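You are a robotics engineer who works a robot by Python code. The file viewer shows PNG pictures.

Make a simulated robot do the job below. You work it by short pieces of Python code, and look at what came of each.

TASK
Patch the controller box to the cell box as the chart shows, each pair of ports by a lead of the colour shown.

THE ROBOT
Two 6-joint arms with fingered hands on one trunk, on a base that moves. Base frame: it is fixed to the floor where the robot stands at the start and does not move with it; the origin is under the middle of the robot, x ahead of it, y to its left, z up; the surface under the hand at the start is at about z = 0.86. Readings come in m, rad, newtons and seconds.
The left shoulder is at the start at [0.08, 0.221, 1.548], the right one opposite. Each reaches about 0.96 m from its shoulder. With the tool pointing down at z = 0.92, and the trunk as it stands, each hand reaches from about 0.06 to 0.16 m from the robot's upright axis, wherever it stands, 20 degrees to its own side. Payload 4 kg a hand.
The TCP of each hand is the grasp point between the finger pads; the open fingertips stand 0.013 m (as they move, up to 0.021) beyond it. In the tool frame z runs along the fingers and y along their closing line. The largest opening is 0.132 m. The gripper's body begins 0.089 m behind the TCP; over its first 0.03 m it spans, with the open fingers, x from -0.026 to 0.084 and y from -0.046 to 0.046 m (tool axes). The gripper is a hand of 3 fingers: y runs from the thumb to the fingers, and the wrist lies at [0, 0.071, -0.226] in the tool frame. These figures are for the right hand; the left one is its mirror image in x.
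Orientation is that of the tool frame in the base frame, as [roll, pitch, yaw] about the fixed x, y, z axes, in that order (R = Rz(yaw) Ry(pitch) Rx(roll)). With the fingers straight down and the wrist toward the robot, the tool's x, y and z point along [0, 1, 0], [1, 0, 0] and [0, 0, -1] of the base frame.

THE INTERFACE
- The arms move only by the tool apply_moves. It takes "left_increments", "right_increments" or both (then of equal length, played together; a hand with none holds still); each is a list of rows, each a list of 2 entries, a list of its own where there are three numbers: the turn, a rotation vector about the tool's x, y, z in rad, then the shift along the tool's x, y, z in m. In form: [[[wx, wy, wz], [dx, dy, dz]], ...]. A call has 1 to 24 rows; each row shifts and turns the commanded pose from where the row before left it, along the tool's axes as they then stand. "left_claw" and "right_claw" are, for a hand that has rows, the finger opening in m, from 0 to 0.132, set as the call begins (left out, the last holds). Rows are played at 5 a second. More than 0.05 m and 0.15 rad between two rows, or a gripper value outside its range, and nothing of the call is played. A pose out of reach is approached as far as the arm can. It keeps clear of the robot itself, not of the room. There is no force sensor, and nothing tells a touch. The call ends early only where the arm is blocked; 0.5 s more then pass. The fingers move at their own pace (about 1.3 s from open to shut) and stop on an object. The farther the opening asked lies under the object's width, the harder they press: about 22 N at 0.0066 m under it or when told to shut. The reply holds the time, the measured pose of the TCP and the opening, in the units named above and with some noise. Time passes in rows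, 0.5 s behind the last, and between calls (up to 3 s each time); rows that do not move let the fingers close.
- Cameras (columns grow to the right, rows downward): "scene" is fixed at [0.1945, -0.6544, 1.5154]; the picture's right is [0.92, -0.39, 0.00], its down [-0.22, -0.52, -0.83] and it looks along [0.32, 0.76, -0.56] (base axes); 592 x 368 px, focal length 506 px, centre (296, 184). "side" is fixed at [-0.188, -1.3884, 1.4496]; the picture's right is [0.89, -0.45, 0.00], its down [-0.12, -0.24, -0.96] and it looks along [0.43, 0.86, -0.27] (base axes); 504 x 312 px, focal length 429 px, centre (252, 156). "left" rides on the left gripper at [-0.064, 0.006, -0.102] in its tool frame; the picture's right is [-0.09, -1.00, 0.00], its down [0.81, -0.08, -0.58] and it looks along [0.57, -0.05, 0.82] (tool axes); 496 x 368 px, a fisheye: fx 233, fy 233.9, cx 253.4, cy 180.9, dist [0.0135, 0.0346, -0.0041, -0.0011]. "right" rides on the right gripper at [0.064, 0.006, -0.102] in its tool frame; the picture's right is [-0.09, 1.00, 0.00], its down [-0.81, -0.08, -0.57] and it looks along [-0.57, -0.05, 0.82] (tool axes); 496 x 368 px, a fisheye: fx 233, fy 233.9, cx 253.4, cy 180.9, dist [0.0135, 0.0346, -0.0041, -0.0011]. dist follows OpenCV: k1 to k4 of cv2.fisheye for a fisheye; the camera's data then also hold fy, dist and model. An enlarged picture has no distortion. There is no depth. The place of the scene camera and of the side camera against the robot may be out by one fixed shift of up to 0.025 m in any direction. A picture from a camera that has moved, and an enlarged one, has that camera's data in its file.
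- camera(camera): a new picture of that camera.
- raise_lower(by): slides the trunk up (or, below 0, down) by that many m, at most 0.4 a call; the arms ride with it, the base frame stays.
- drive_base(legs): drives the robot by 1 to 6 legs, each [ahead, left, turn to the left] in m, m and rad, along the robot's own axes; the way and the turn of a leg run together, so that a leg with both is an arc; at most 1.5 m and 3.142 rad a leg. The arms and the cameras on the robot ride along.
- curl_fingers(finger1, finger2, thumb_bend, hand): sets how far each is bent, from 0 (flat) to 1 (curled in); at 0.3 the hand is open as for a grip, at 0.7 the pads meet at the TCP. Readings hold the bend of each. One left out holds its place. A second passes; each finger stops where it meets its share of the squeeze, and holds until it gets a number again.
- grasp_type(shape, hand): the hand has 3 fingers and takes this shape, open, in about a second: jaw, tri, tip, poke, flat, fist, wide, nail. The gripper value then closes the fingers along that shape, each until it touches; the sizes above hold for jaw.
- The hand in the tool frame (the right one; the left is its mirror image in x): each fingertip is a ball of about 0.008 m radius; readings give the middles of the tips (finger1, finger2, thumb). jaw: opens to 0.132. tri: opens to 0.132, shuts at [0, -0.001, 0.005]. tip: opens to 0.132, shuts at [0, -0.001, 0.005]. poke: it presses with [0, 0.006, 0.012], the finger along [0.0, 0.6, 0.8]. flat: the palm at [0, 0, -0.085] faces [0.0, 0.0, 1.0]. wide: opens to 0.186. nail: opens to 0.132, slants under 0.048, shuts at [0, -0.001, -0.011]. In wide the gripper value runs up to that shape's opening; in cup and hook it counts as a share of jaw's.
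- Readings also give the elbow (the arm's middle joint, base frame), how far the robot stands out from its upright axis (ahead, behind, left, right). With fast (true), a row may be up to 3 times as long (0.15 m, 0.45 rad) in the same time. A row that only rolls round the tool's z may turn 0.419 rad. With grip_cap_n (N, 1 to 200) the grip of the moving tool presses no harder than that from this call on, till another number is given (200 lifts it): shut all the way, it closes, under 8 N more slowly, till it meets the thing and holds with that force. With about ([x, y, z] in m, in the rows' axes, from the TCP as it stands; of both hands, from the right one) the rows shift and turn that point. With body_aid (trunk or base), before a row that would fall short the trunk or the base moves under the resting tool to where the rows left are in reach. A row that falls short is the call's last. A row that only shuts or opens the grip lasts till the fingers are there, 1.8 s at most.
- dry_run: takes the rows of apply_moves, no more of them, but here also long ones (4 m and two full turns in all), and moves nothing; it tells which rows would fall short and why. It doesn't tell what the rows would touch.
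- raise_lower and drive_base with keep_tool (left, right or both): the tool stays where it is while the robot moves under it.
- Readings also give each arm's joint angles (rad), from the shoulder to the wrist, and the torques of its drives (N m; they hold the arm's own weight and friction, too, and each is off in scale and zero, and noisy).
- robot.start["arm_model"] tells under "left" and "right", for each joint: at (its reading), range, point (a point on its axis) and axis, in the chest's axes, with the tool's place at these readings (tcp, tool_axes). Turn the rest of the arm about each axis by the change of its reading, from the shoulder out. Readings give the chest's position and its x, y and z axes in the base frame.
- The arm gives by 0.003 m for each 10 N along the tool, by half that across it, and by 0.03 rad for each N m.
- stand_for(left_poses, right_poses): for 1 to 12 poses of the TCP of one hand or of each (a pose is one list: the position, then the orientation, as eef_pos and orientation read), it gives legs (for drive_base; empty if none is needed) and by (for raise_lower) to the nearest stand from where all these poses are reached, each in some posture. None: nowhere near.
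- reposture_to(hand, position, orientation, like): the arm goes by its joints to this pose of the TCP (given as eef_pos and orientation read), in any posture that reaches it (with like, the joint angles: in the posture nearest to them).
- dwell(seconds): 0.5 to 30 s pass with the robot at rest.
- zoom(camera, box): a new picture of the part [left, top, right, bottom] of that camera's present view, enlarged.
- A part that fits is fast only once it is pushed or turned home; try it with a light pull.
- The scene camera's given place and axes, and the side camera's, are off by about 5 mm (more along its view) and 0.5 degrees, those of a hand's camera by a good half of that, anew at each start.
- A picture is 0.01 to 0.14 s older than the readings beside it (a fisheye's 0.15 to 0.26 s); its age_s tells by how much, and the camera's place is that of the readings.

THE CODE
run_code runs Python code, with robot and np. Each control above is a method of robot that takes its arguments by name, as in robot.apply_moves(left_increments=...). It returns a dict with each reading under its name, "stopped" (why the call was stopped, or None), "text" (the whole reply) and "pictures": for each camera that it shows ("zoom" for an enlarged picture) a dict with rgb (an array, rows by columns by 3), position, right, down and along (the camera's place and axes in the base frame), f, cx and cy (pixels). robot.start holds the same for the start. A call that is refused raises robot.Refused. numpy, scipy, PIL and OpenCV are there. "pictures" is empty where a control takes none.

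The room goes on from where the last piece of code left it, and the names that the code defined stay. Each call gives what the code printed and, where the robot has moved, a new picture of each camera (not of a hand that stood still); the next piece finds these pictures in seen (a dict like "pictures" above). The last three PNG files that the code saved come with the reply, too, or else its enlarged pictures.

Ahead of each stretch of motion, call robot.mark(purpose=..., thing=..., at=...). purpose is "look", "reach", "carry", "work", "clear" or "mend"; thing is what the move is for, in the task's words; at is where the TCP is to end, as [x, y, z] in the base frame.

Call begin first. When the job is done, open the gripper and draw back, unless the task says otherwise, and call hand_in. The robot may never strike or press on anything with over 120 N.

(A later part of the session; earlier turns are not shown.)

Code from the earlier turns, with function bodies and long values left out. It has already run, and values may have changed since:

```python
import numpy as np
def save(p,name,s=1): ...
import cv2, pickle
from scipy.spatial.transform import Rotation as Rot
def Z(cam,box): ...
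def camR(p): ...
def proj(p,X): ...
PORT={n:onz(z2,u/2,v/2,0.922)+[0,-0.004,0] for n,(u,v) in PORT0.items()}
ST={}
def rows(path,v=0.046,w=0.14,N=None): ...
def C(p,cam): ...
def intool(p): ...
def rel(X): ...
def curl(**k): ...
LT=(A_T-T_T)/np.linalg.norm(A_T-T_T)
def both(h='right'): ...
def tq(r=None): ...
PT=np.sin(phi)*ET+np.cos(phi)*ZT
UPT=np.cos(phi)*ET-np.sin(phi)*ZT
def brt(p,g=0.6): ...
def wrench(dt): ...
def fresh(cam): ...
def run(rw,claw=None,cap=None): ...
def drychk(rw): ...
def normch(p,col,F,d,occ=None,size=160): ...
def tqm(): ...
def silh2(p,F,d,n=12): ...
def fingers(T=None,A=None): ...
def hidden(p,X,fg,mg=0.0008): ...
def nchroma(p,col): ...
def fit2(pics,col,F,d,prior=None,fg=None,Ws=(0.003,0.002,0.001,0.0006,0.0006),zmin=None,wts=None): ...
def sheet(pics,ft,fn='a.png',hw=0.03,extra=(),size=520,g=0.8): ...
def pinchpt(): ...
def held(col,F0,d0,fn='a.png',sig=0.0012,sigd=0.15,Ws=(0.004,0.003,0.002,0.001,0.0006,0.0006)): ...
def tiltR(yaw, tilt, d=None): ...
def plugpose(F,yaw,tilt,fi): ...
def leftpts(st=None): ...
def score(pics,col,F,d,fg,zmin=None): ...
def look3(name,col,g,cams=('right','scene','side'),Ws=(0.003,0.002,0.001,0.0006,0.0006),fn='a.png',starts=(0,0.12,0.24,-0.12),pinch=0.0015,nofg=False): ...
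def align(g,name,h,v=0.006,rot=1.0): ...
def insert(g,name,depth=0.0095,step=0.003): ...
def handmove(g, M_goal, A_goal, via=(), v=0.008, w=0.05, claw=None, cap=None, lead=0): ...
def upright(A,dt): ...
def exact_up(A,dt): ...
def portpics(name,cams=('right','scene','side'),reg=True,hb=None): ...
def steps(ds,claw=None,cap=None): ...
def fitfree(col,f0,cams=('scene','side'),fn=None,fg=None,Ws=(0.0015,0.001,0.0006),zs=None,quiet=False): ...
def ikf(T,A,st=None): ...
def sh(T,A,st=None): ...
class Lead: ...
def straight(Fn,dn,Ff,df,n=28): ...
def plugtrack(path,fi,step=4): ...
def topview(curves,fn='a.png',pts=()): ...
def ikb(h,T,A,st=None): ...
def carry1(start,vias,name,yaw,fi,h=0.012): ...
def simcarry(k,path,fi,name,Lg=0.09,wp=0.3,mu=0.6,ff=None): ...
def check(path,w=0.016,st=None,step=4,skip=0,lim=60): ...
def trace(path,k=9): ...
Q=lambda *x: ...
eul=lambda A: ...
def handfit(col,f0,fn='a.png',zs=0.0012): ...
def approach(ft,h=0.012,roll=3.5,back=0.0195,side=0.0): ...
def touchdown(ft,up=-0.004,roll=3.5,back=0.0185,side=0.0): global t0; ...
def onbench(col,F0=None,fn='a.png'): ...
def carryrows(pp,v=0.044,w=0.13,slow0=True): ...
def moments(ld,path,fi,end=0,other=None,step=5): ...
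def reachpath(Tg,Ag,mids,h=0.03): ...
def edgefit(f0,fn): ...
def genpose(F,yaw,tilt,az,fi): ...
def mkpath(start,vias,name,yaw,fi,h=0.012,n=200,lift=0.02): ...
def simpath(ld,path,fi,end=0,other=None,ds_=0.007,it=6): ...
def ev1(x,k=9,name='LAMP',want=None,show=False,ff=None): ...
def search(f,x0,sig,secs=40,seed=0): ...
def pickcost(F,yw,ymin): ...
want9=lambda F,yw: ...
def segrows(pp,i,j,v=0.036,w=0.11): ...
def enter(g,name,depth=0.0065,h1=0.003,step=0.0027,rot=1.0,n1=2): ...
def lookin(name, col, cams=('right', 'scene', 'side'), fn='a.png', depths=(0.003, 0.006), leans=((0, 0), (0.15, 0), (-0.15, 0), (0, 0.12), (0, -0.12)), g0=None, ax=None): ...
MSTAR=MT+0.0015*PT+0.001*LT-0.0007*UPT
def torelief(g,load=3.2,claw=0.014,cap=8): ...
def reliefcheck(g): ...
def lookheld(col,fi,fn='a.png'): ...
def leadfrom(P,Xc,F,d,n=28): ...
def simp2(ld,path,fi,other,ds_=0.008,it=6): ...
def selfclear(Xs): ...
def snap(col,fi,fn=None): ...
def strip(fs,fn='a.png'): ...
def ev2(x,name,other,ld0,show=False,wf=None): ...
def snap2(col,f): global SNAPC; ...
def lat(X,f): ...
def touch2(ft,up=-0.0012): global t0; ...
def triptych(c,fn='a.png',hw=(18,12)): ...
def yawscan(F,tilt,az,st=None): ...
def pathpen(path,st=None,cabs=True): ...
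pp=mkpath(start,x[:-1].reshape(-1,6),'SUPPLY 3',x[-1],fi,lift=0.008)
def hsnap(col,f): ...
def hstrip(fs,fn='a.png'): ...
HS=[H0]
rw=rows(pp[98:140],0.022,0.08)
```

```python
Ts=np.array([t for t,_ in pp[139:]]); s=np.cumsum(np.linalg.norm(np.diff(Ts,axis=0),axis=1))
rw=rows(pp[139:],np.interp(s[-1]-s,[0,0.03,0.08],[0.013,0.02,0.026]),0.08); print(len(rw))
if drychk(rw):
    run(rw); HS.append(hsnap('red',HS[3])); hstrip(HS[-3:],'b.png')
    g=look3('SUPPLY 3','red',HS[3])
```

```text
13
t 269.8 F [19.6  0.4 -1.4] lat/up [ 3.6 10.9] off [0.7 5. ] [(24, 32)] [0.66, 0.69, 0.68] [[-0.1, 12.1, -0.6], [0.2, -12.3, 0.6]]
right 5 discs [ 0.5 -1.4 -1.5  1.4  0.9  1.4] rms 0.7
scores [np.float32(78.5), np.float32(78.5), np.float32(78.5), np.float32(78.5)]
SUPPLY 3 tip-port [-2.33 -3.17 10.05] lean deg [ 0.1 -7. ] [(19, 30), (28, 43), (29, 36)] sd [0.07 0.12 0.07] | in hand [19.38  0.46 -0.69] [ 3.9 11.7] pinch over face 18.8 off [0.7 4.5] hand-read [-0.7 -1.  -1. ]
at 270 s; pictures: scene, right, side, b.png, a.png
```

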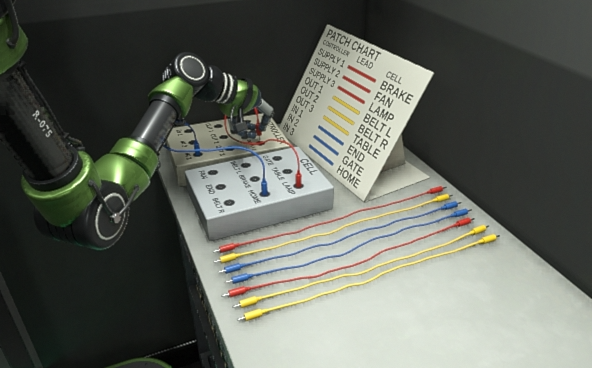

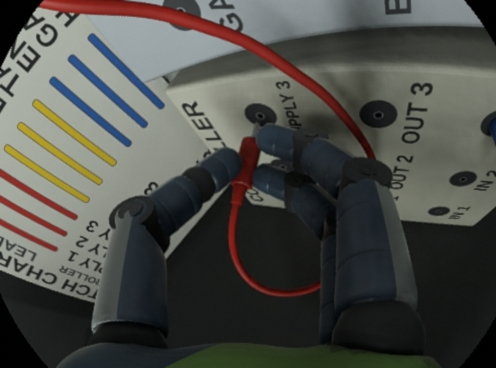

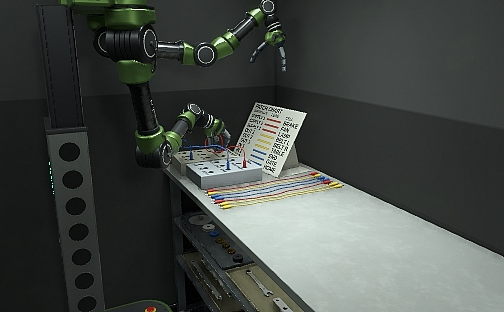

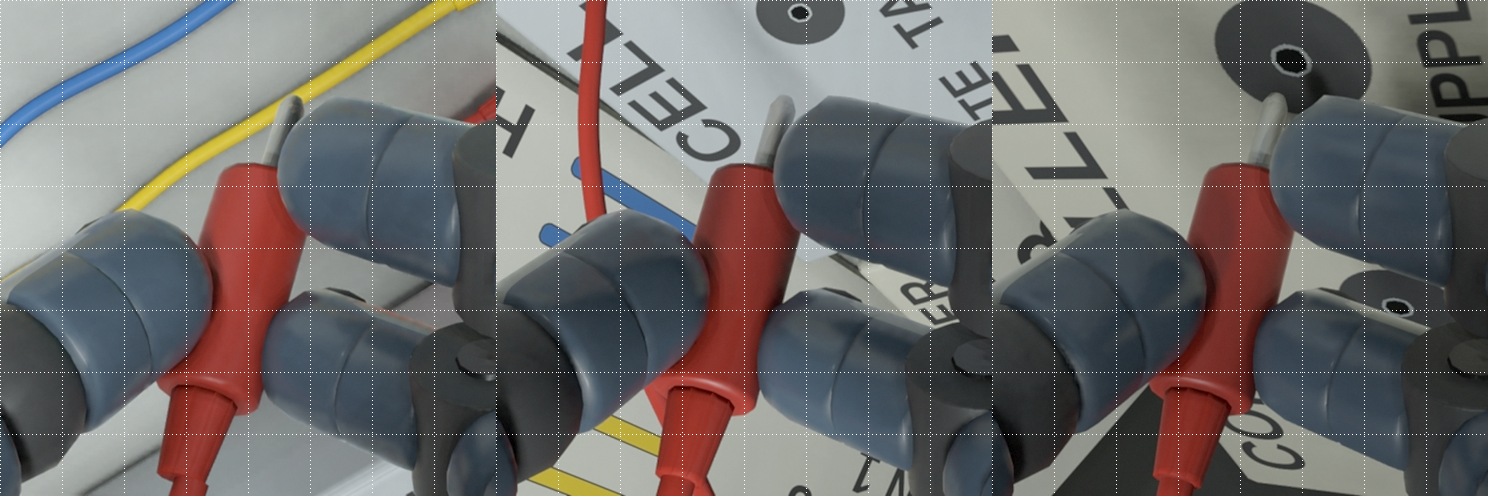

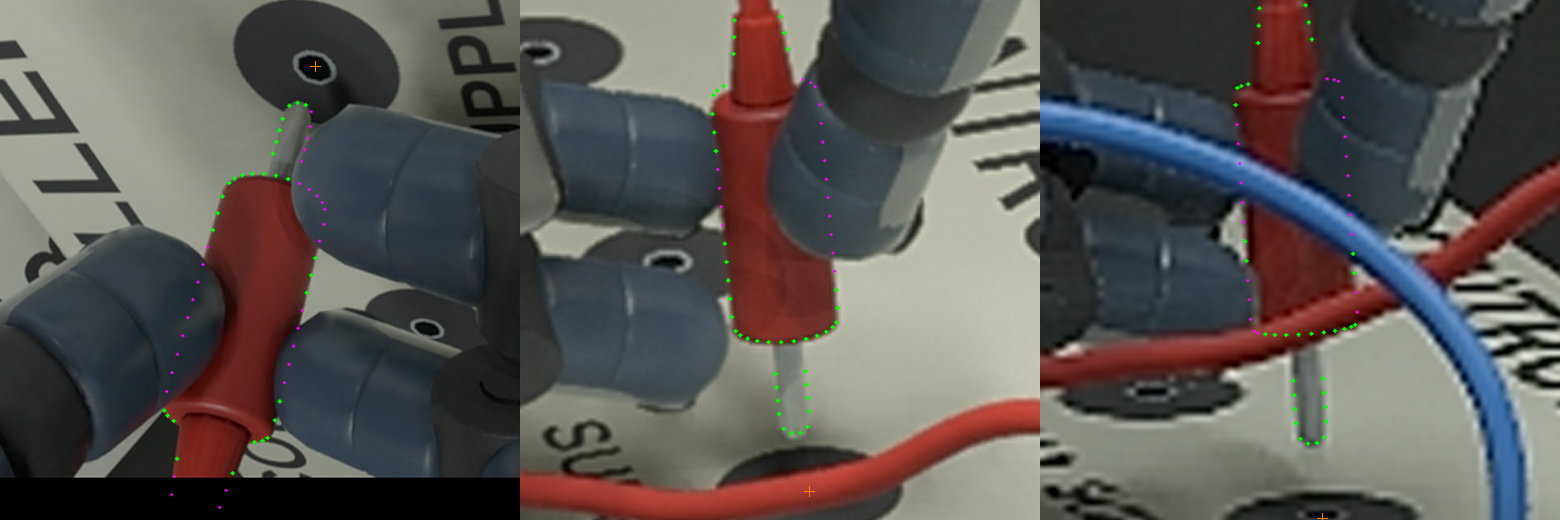

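```python
pl=C(fresh('left'),'left'); u,v=proj(pl,PORT['SUPPLY 3']+[-0.03,-0.06,0.05])[0]; print(u,v)
zl=Z('left',[u-70,v-60,u+70,v+60]); p1=C(Z('scene',[190,70,330,200]),'scene'); p2=C(Z('side',[180,105,265,175]),'side')
def sq(im,n=640):
    H,W=im.shape[:2]; return cv2.resize(im,(int(W*n/H),n),interpolation=cv2.INTER_CUBIC)
save(sq(brt(zl,0.6)['rgb'],800),'a.png'); save(sq(brt(p1,0.7)['rgb'],800),'b.png'); save(sq(brt(p2,0.7)['rgb'],800),'c.png')
```

```text
220.1963514125945 139.87251334283349
at 270 s; pictures: a.png, b.png, c.png
```

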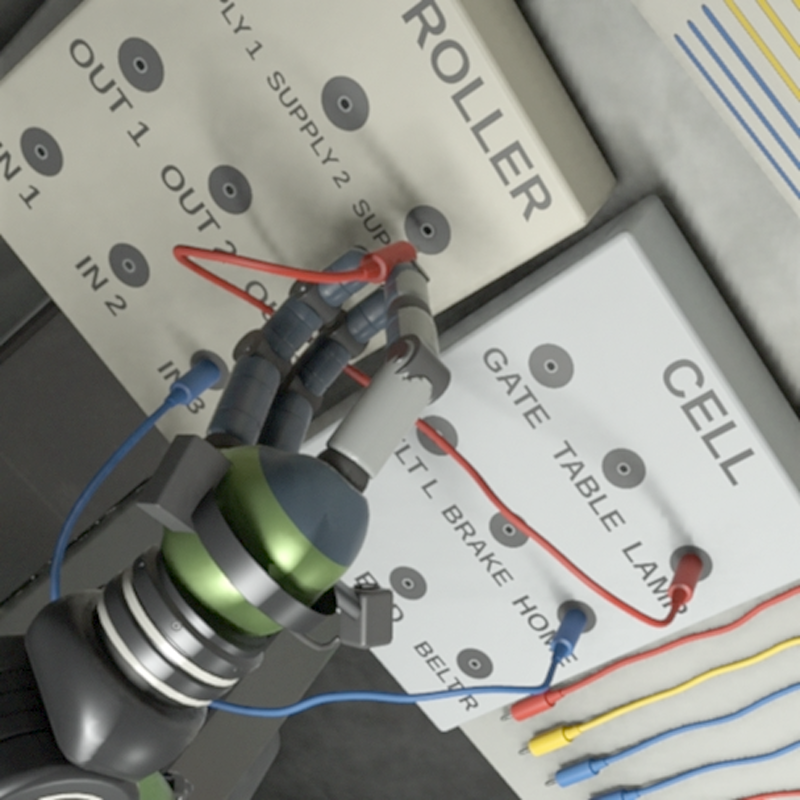

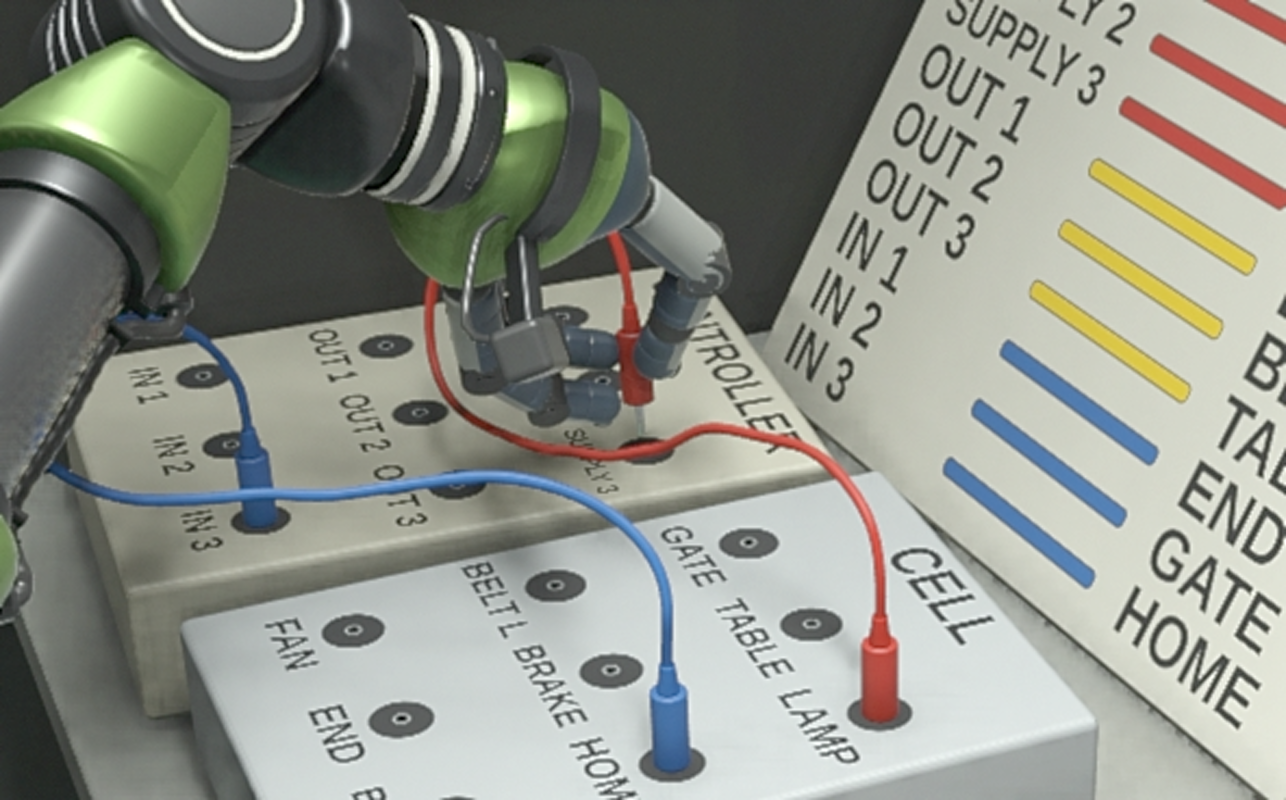

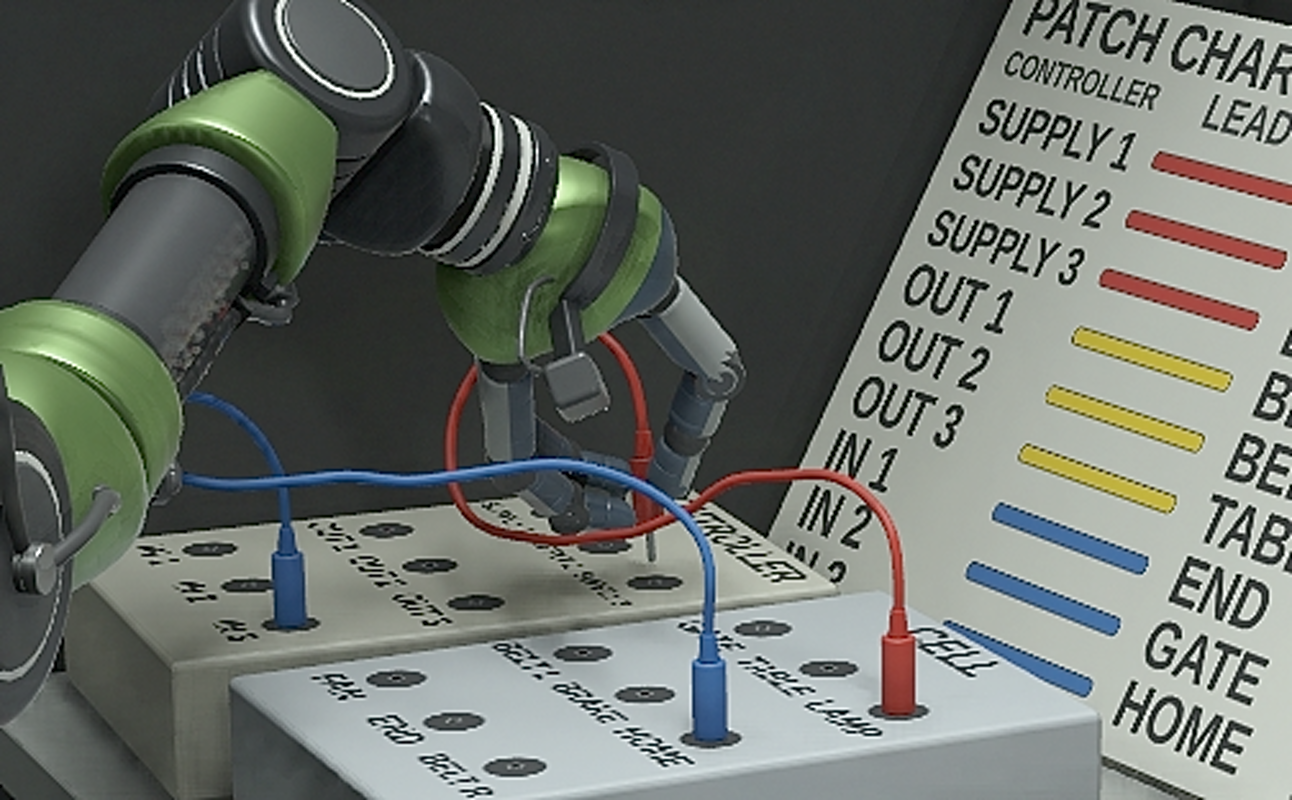

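```python
robot.mark(purpose='work',thing='red lead plug into SUPPLY 3',at=[0.53,0.325,0.952])
t0=tq(); enter(g,'SUPPLY 3',depth=0.0075,n1=3)
print('force',wrench(tq()-t0),ST['right_bend'])
g=lookin('SUPPLY 3','red')
```

```text
force [-0.1624  0.2563  3.6014] [0.66, 0.7, 0.68]
right 3 discs [-0.1 -0.2 -1.6  4.2  1.1  1.5] rms 0.85
SUPPLY 3 gap 9.5 lean [-1.5  2.5] [(16, 25), (20, 36), (22, 28)] score 77 pinch over face 18.0 off [-0.1  4. ] tips [[-0.0, 10.3, -1.6], [0.2, -12.3, 0.6]] [0.66, 0.7, 0.68]
at 272 s; pictures: scene, right, side, a.png
```

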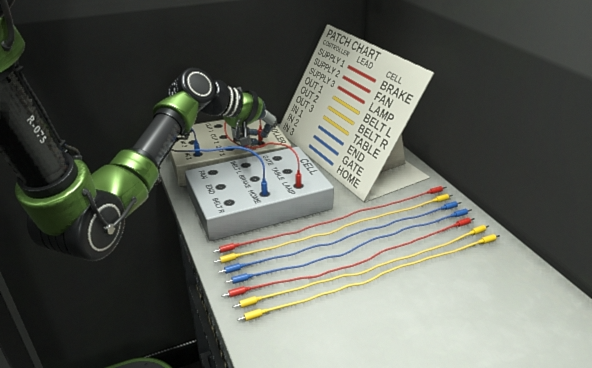

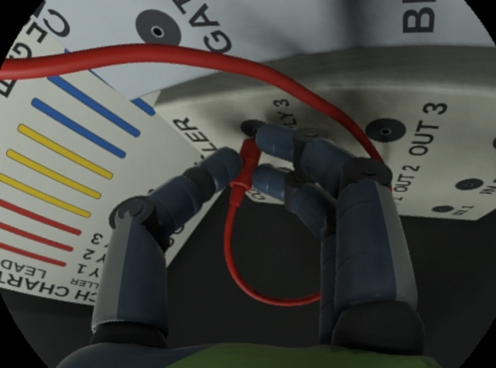

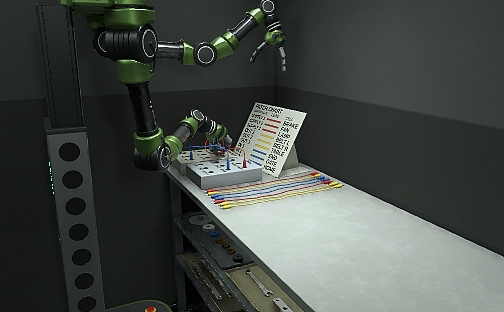

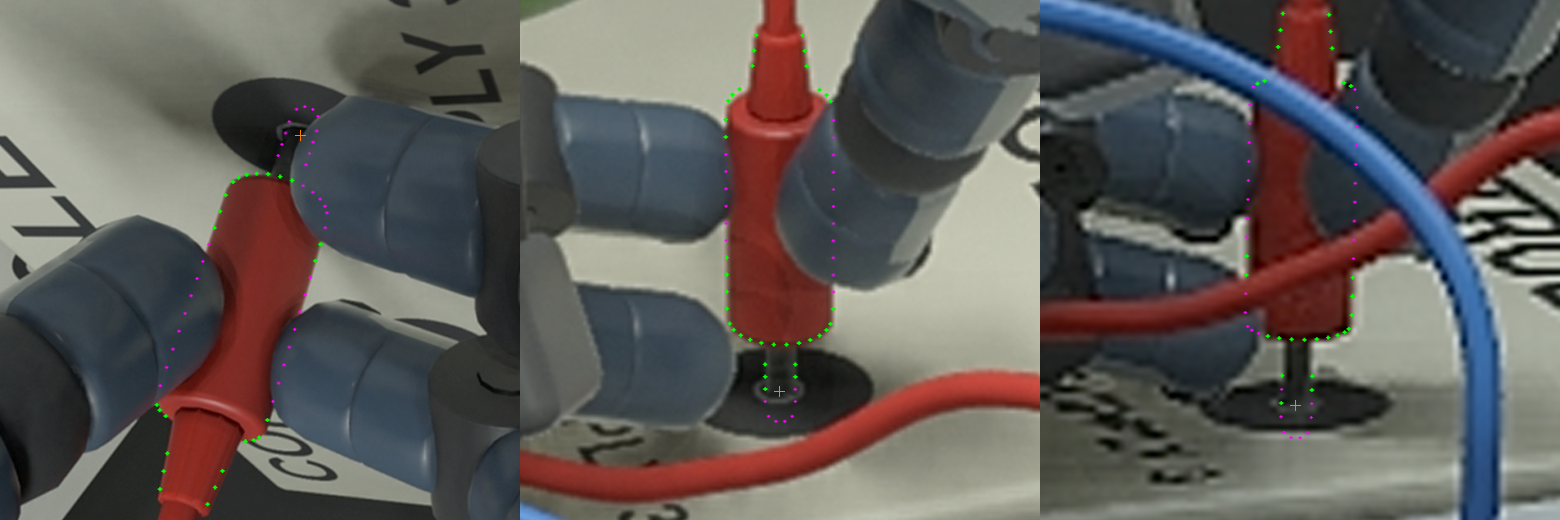

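```python
steps([(-0.3,0.5,-2.3)]); print('force',wrench(tq()-t0),ST['right_bend'])
g=lookin('SUPPLY 3','red',fn=None)
```

```text
force [ 0.4148  0.7511 -0.6003] [0.66, 0.71, 0.68]
right 3 discs [ 0.8 -1.4  0.2  2.8  0.1  2.3] rms 0.72
SUPPLY 3 gap 8.4 lean [-9.5 -6.4] [(14, 33), (10, 29), (11, 26)] score 69 pinch over face 13.3 off [-1.   8.8] tips [[-1.9, 7.8, -2.2], [0.6, -13.0, 0.9]] [0.66, 0.71, 0.68]
at 273 s; pictures: scene, right, side, 1156_zoom.png, 1157_zoom.png, 1158_zoom.png
```

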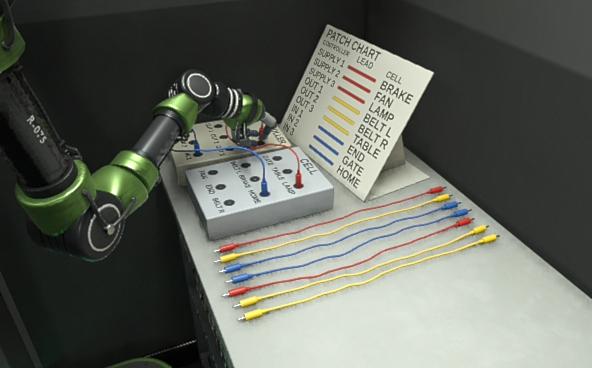

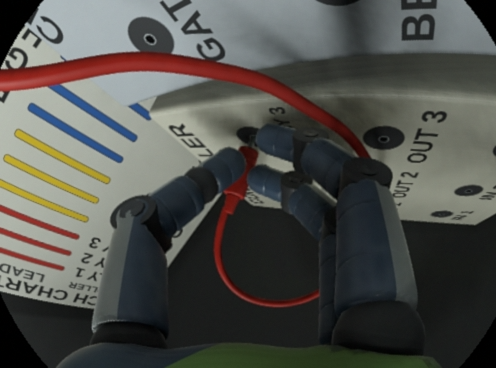

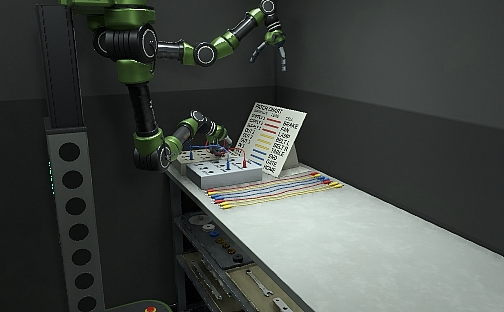

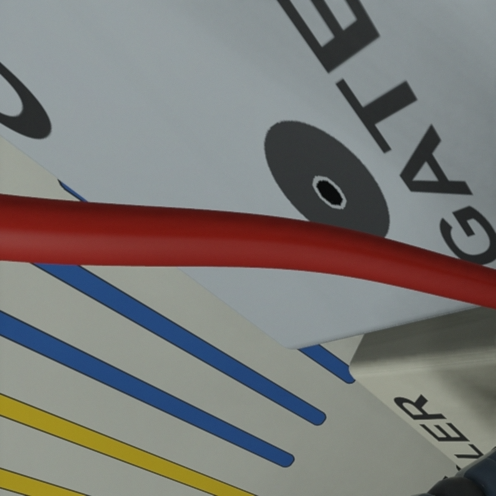

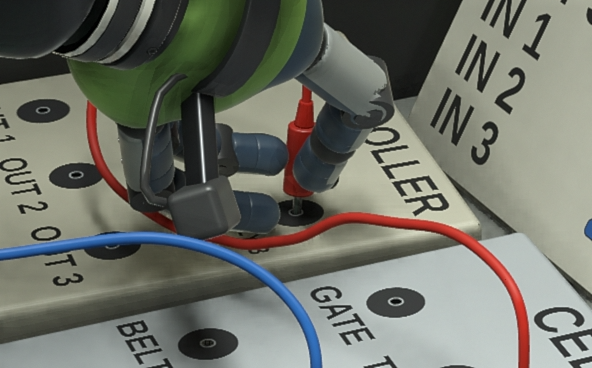

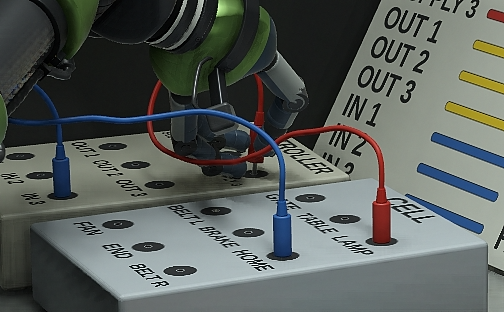

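```python
def lookin2(name,col,cams=('right','scene','side'),fn='a.png',maxlean=0.36):
    P=PORT[name]; pics=portpics(name,cams); T,A=both()
    if 'right' in cams:
        p=pics[0]; tc=intool(p); R=camR(p).T@camR(tc); Th=np.array(p['position'])-R@tc['position']; Ah=Rot.from_matrix(R).as_matrix()
    else: Th,Ah=T,A
    fg=fingers(Th,Ah); out=[]
    def prior(F,d):
        e=P-F; return (e-d*(e@d))/0.0007
    cand=[]
    for dep in np.arange(0.002,0.009,0.001):
        for lx in np.arange(-maxlean,maxlean+0.01,0.04):
            for ly in np.arange(-maxlean,maxlean+0.01,0.04):
                if np.hypot(lx,ly)>maxlean: continue
                d=np.array([lx,ly,-1]); d/=np.linalg.norm(d); cand.append((P+d*(dep-0.0135),d))
    sc_=[score(pics,col,F,d,fg,P[2]+0.0002) for F,d in cand]
    for i in np.argsort(sc_)[-4:]:
        ft=fit2(pics,col,*cand[i],prior,fg,(0.0015,0.001,0.0006,0.0006),zmin=P[2]+0.0002); ft['score']=score(pics,col,ft['F'],ft['d'],fg,P[2]+0.0002); out.append(ft)
    ft=max(out,key=lambda f:f['score']); m,L=pinchpt(); mw=Th+Ah@m; e=mw-ft['F']
    ft.update(world=True,hand=(Th,Ah),tool=dict(F=Ah.T@(ft['F']-Th),d=Ah.T@ft['d']),pinch=mw,gap=(ft['F']-P)[2])
    print(name,'gap %.1f'%(ft['gap']*1e3),'lean',np.degrees(ft['d'][:2]).round(1),ft['inl'],'score %.0f'%ft['score'],'pinch over face %.1f'%(-e@ft['d']*1e3),'off',((e-ft['d']*(e@ft['d']))@Ah@np.c_[LT,UPT]*1e3).round(1),'tips',rel(ST['right_fingertips'])[1:].round(1).tolist(),ST['right_bend'])
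    if fn: sheet(pics,ft,fn,extra=[P])
    return ft
g=lookin2('SUPPLY 3','red'); reliefcheck(g); T,A=both(); print('LT w',A@LT,'UPT w',A@UPT,'PT w',A@PT)
```

```text
right 3 discs [ 0.8 -1.4  0.2  2.8 -0.   2.3] rms 0.76
SUPPLY 3 gap 8.4 lean [-9.5 -6.3] [(14, 33), (10, 29), (11, 26)] score 69 pinch over face 13.4 off [-1.   8.9] tips [[-1.9, 7.8, -2.2], [0.6, -13.0, 0.9]] [0.66, 0.71, 0.68]
to go (world) [11.6  7.1 21.8] (along,lat,up) [-18.4  -5.  -17.1]
LT w [-0.7293  0.6809 -0.0675] UPT w [-0.6583 -0.7251 -0.202 ] PT w [ 0.1865  0.1029 -0.9771]
at 273 s; pictures: a.png
```

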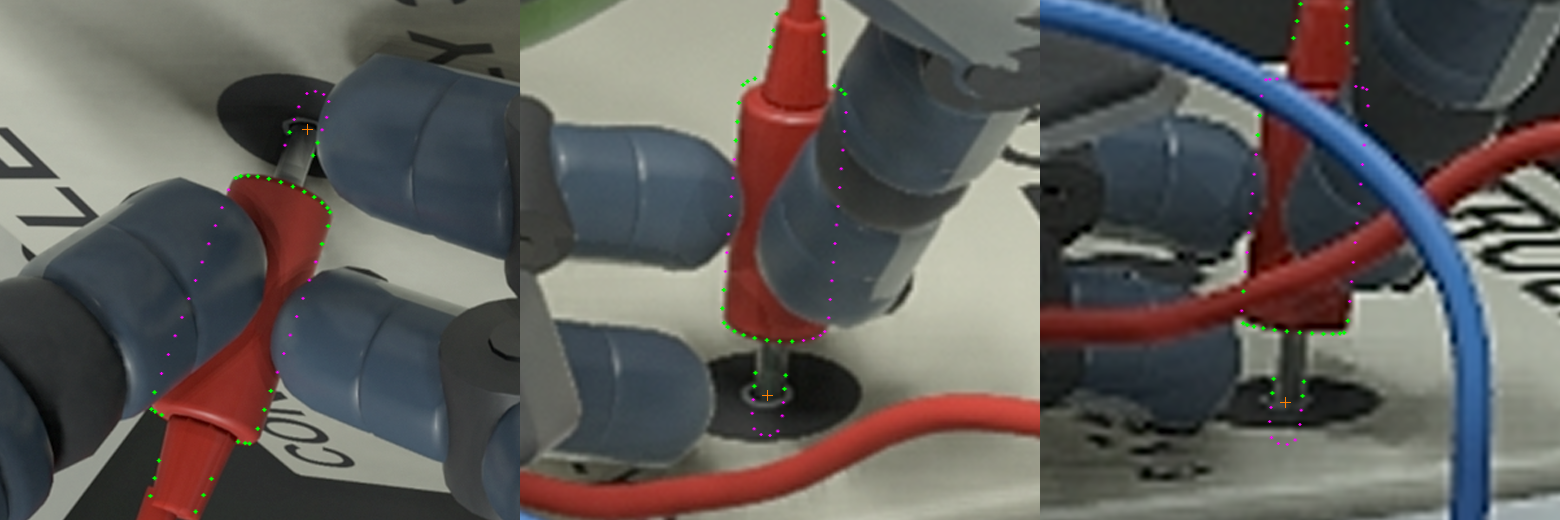

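```python
Th,Ah=g['hand']; P=PORT['SUPPLY 3']; d=g['d']*[0.4,0.4,1]; d/=np.linalg.norm(d)
dv=(P-(0.0084+0.035)*d-(Th+Ah@MSTAR))*1e3; print(dv)
steps([(0,0,0),(dv[0]*0.4,dv[1]*0.4,dv[2]*0.45),(dv[0]*0.6,dv[1]*0.6,dv[2]*0.55)],claw=0.017,cap=9)
g=lookin2('SUPPLY 3','red'); reliefcheck(g)
```

```text
[ 6.9881  4.1248 22.3366]
right 5 discs [ 1.2 -3.  -2.   2.8 -2.   1.3] rms 0.2
SUPPLY 3 gap 9.5 lean [-1.3 -1.9] [(30, 38), (34, 46), (29, 42)] score 108 pinch over face 33.5 off [-2.8  1.1] tips [[0.7, 18.0, 2.3], [-0.7, -18.4, -2.0]] [0.65, 0.65, 0.65]
to go (world) [-1.2  1.2  2.9] (along,lat,up) [-2.9  1.5 -0.7]
at 274 s; pictures: scene, right, side, a.png
```

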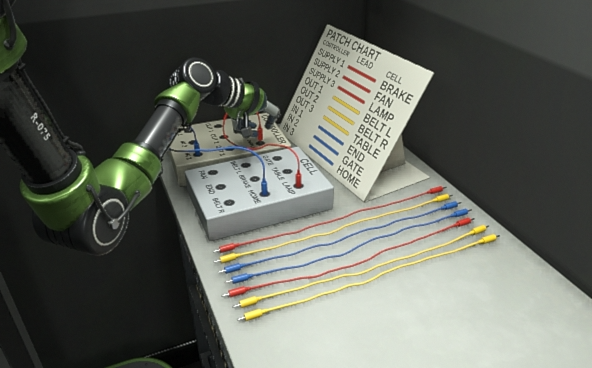

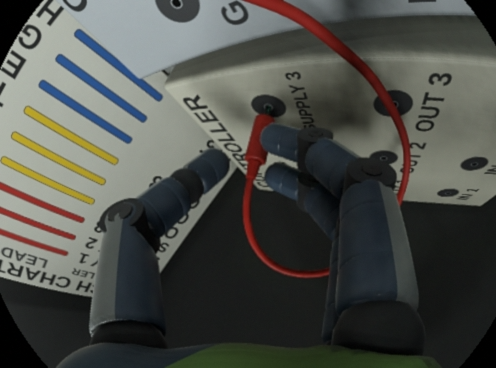

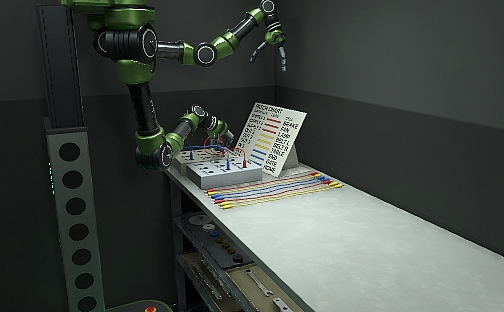

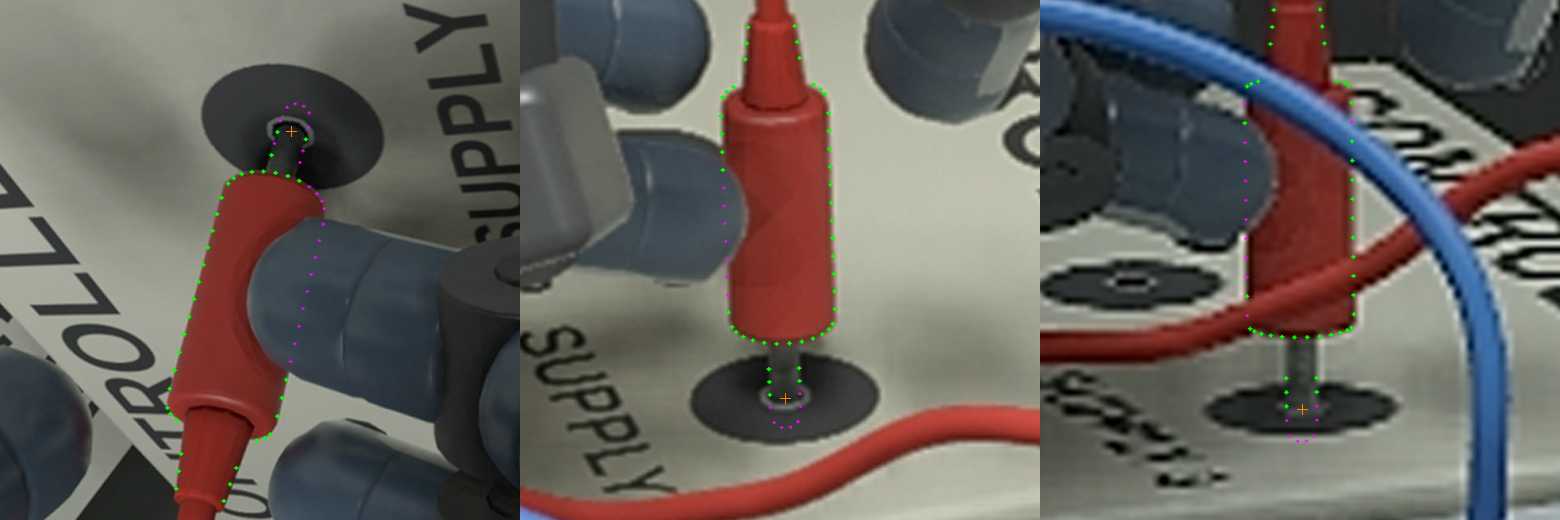

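```python
t0=tq(); curl(finger2=0.71,thumb_bend=0.73); print('force',wrench(tq()-t0))
g=lookin2('SUPPLY 3','red')
```

```text
bend [0.65, 0.69, 0.74] tips rel [[10.23, 7.51, 20.79], [-0.1, 10.5, -1.3], [-0.93, -4.28, 6.11]] w 0.0069
force [-1.5704 -0.1541  1.7944]
right 5 discs [ 1.4 -2.  -2.3  2.4 -1.6  0.9] rms 0.31
SUPPLY 3 gap 9.5 lean [-4.1 -5.5] [(22, 25), (24, 30), (23, 27)] score 68 pinch over face 34.3 off [1.3 5.7] tips [[-0.1, 10.5, -1.3], [-0.9, -4.3, 6.1]] [0.65, 0.69, 0.74]
at 276 s; pictures: scene, right, side, a.png
```

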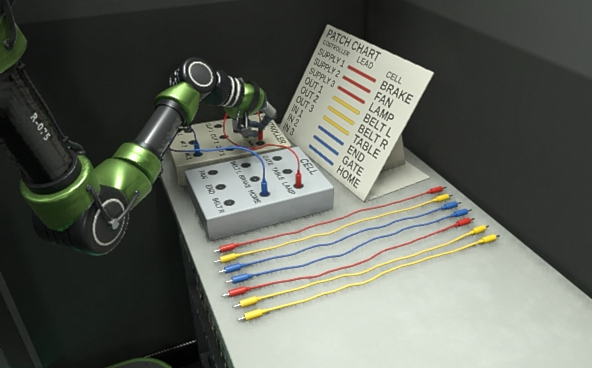

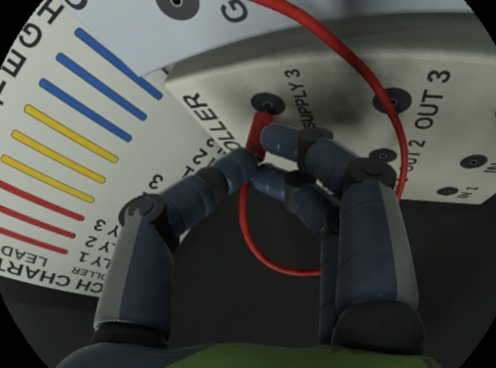

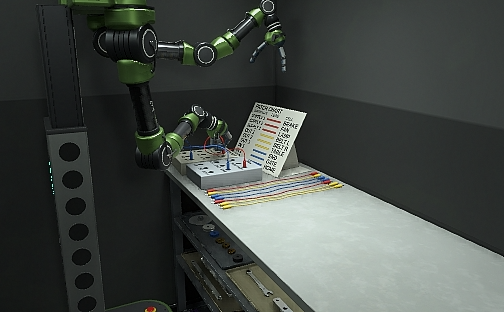

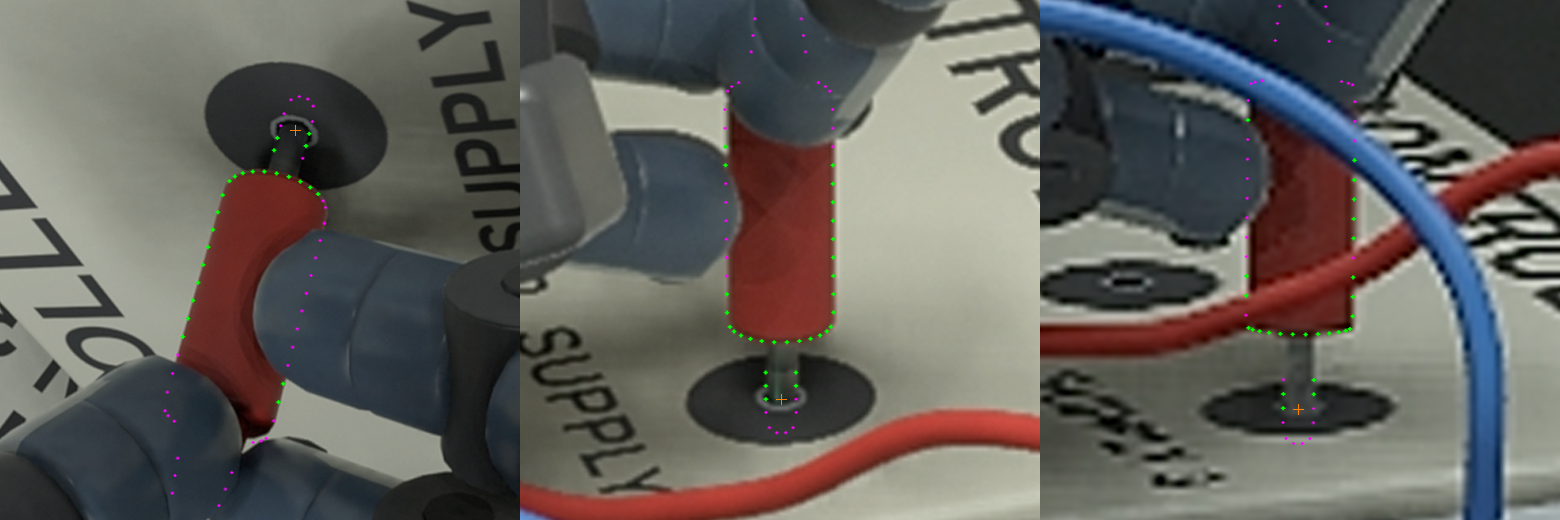

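```python
T,A=both(); u=A@UPT; u[2]=0; u/=np.linalg.norm(u); l=A@LT; l[2]=0
dv=-3.8*u+1.0*l+[0,0,0.8]
steps([(0,0,0),tuple(dv)],claw=0.013,cap=9)
g=lookin2('SUPPLY 3','red'); reliefcheck(g)
```

```text
right 5 discs [ 1.  -2.8 -1.2  1.7 -3.5  2.3] rms 0.25
SUPPLY 3 gap 9.8 lean [-1.  -2.4] [(34, 39), (33, 45), (29, 41)] score 108 pinch over face 35.6 off [-2.3 -2.7] tips [[0.2, 16.3, 1.2], [0.9, -16.5, -1.6]] [0.66, 0.66, 0.67]
to go (world) [-3.3 -1.7  0.4] (along,lat,up) [-1.1  1.2  3.4]
at 277 s; pictures: scene, right, side, a.png
```

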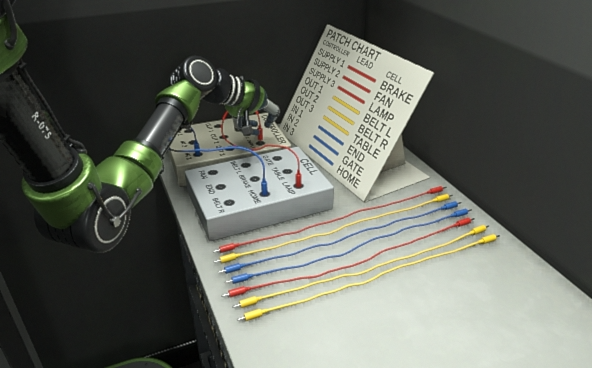

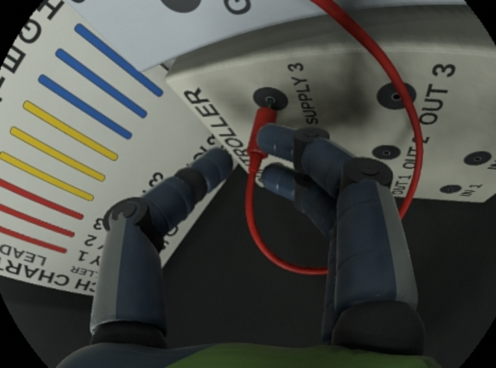

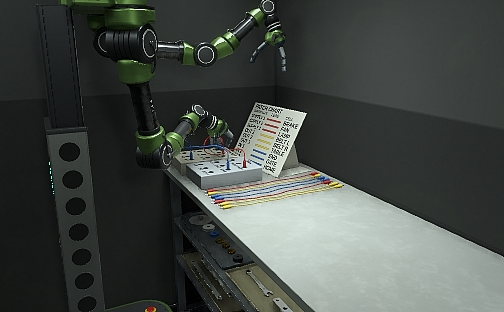

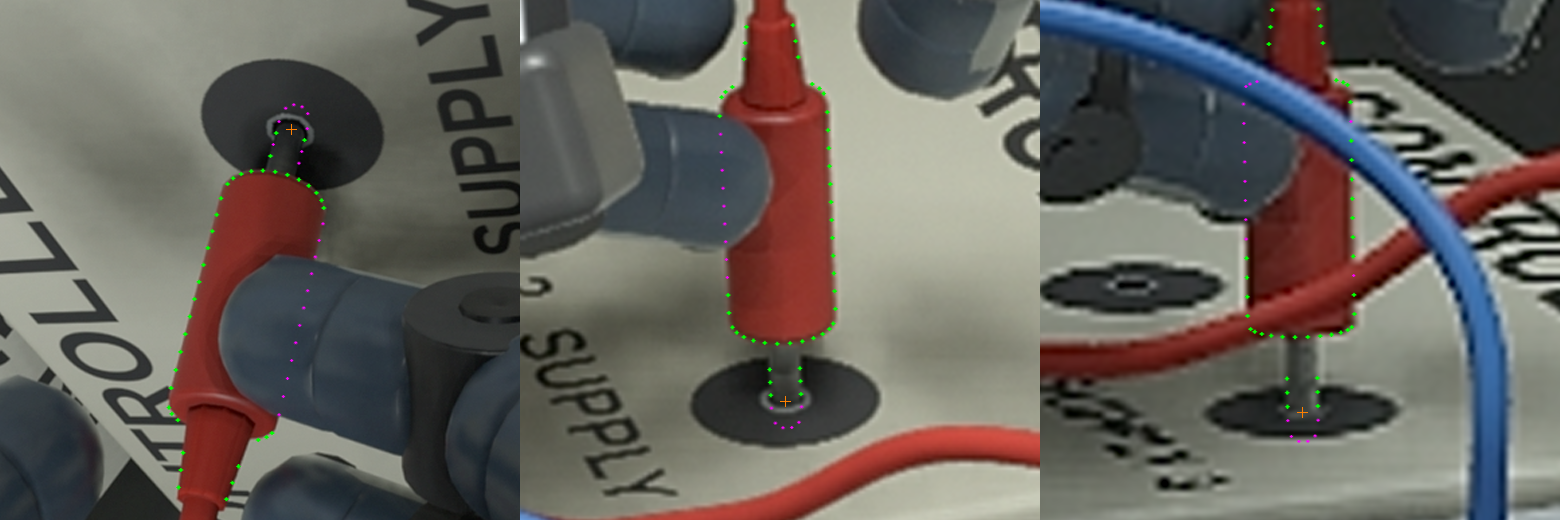

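```python
t0=tq(); curl(finger2=0.705,thumb_bend=0.725); print('force',wrench(tq()-t0))
g=lookin2('SUPPLY 3','red')
```

```text
bend [0.66, 0.69, 0.71] tips rel [[9.75, 5.28, 20.01], [0.6, 10.98, -2.13], [0.52, -7.33, 3.46]] w 0.0085
force [ 0.3929  0.6002 -0.1714]
right 5 discs [ 1.1 -2.4 -0.9  1.7 -3.3  2.4] rms 0.27
SUPPLY 3 gap 10.3 lean [ 0.2 -0. ] [(32, 33), (30, 36), (25, 33)] score 83 pinch over face 34.8 off [ 0.7 -4.4] tips [[0.6, 11.0, -2.1], [0.5, -7.3, 3.5]] [0.66, 0.69, 0.71]
at 278 s; pictures: scene, right, side, a.png
```

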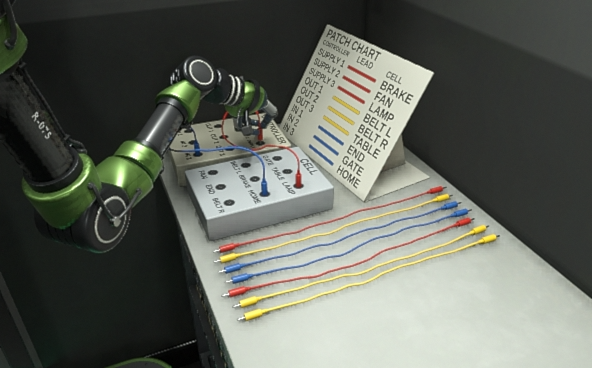

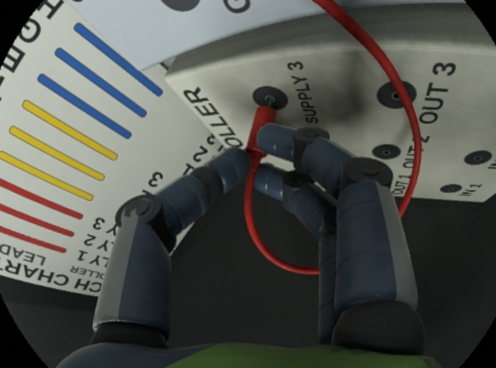

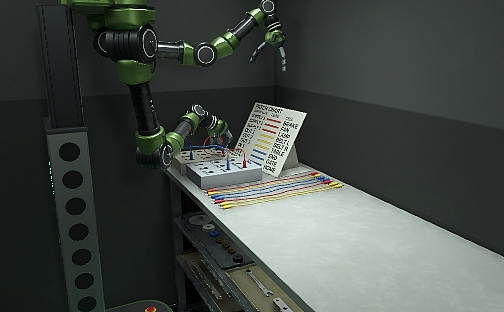

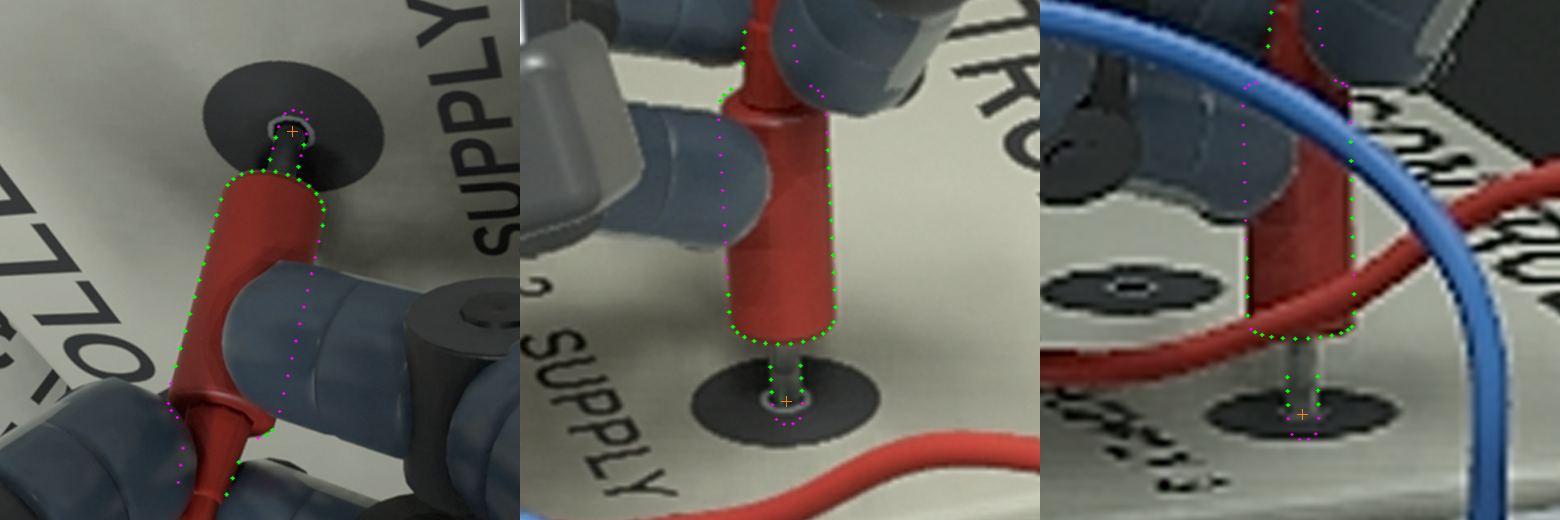

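```python
steps([(0,0,-2),(0,0,-3),(0,0,-3),(0,0,-2.5),(0,0,-2.5)])
print('force',wrench(tq()-t0), ST['right_bend'])
g=lookin('SUPPLY 3','red')
```

```text
force [-0.3138 -0.3599  8.2594] [0.66, 0.7, 0.7]
right 5 discs [ 1.9 -1.  -0.9  1.5 -0.6  1.8] rms 0.13
SUPPLY 3 gap 6.0 lean [-1.1 -0.6] [(23, 24), (24, 28), (22, 29)] score 80 pinch over face 32.1 off [-0.1 -4. ] tips [[-1.0, 10.1, -1.8], [0.2, -8.8, 2.7]] [0.66, 0.7, 0.7]
at 280 s; pictures: scene, right, side, a.png
```

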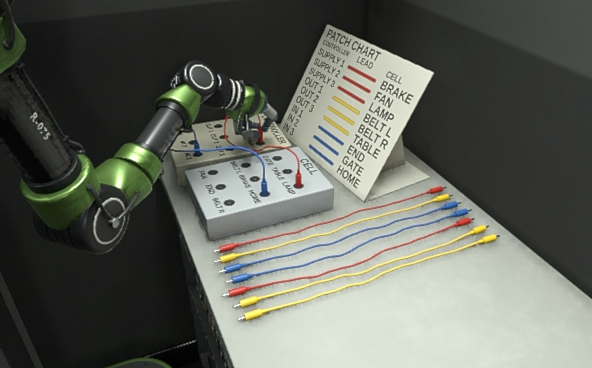

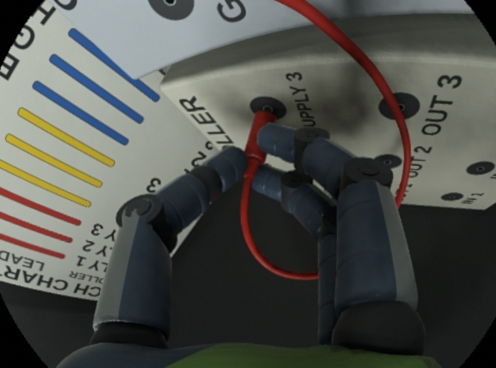

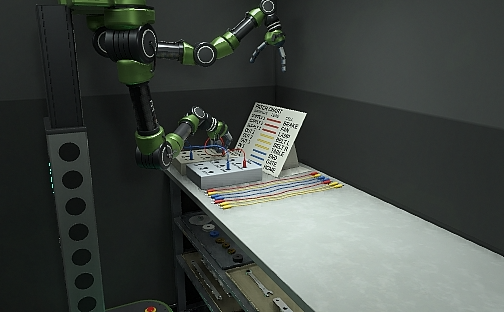

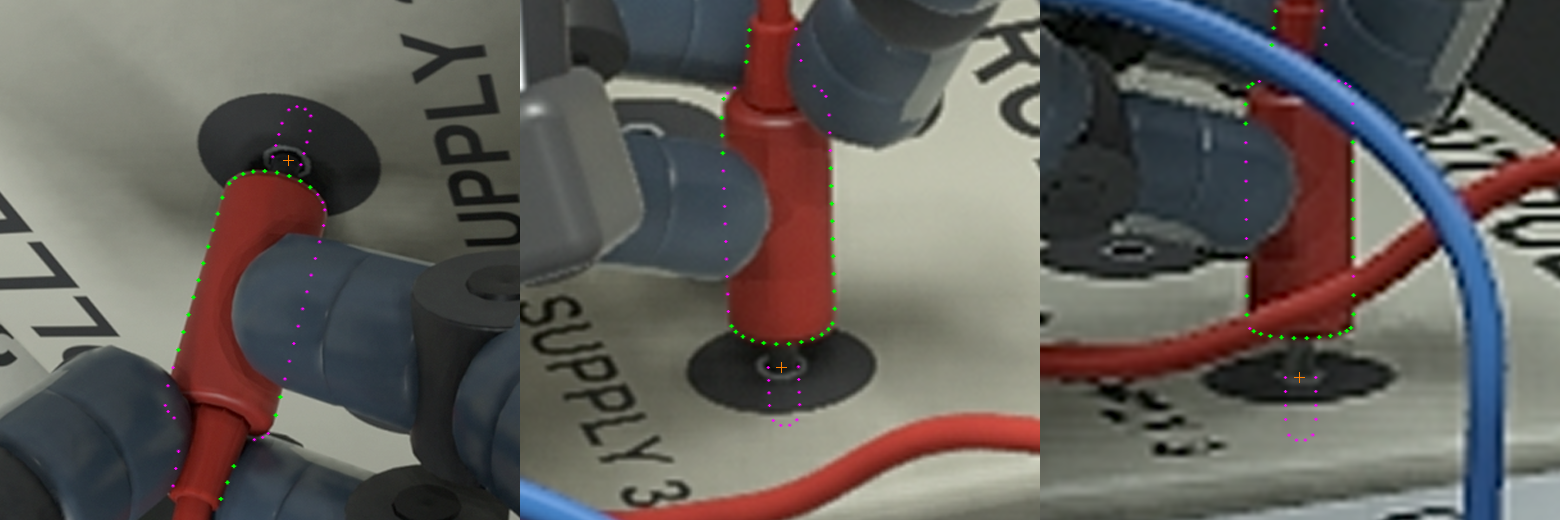

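```python
steps([(0,0,-2.5),(0,0,-2.5),(0,0,-2),(0,0,-2)])
print('force',wrench(tq()-t0), ST['right_bend'])
g=lookin('SUPPLY 3','red')
```

```text
force [-2.0033  0.6062 17.6819] [0.66, 0.71, 0.69]
right 4 discs [ 1.3 -1.6 -1.8  0.6 -0.3  0.4] rms 0.28
SUPPLY 3 gap 5.3 lean [-3. -2.] [(24, 24), (17, 30), (20, 27)] score 79 pinch over face 31.1 off [-0.3 -4.5] tips [[-1.9, 8.3, -2.4], [-0.2, -10.4, 1.7]] [0.66, 0.71, 0.69]
at 281 s; pictures: scene, right, side, a.png
```

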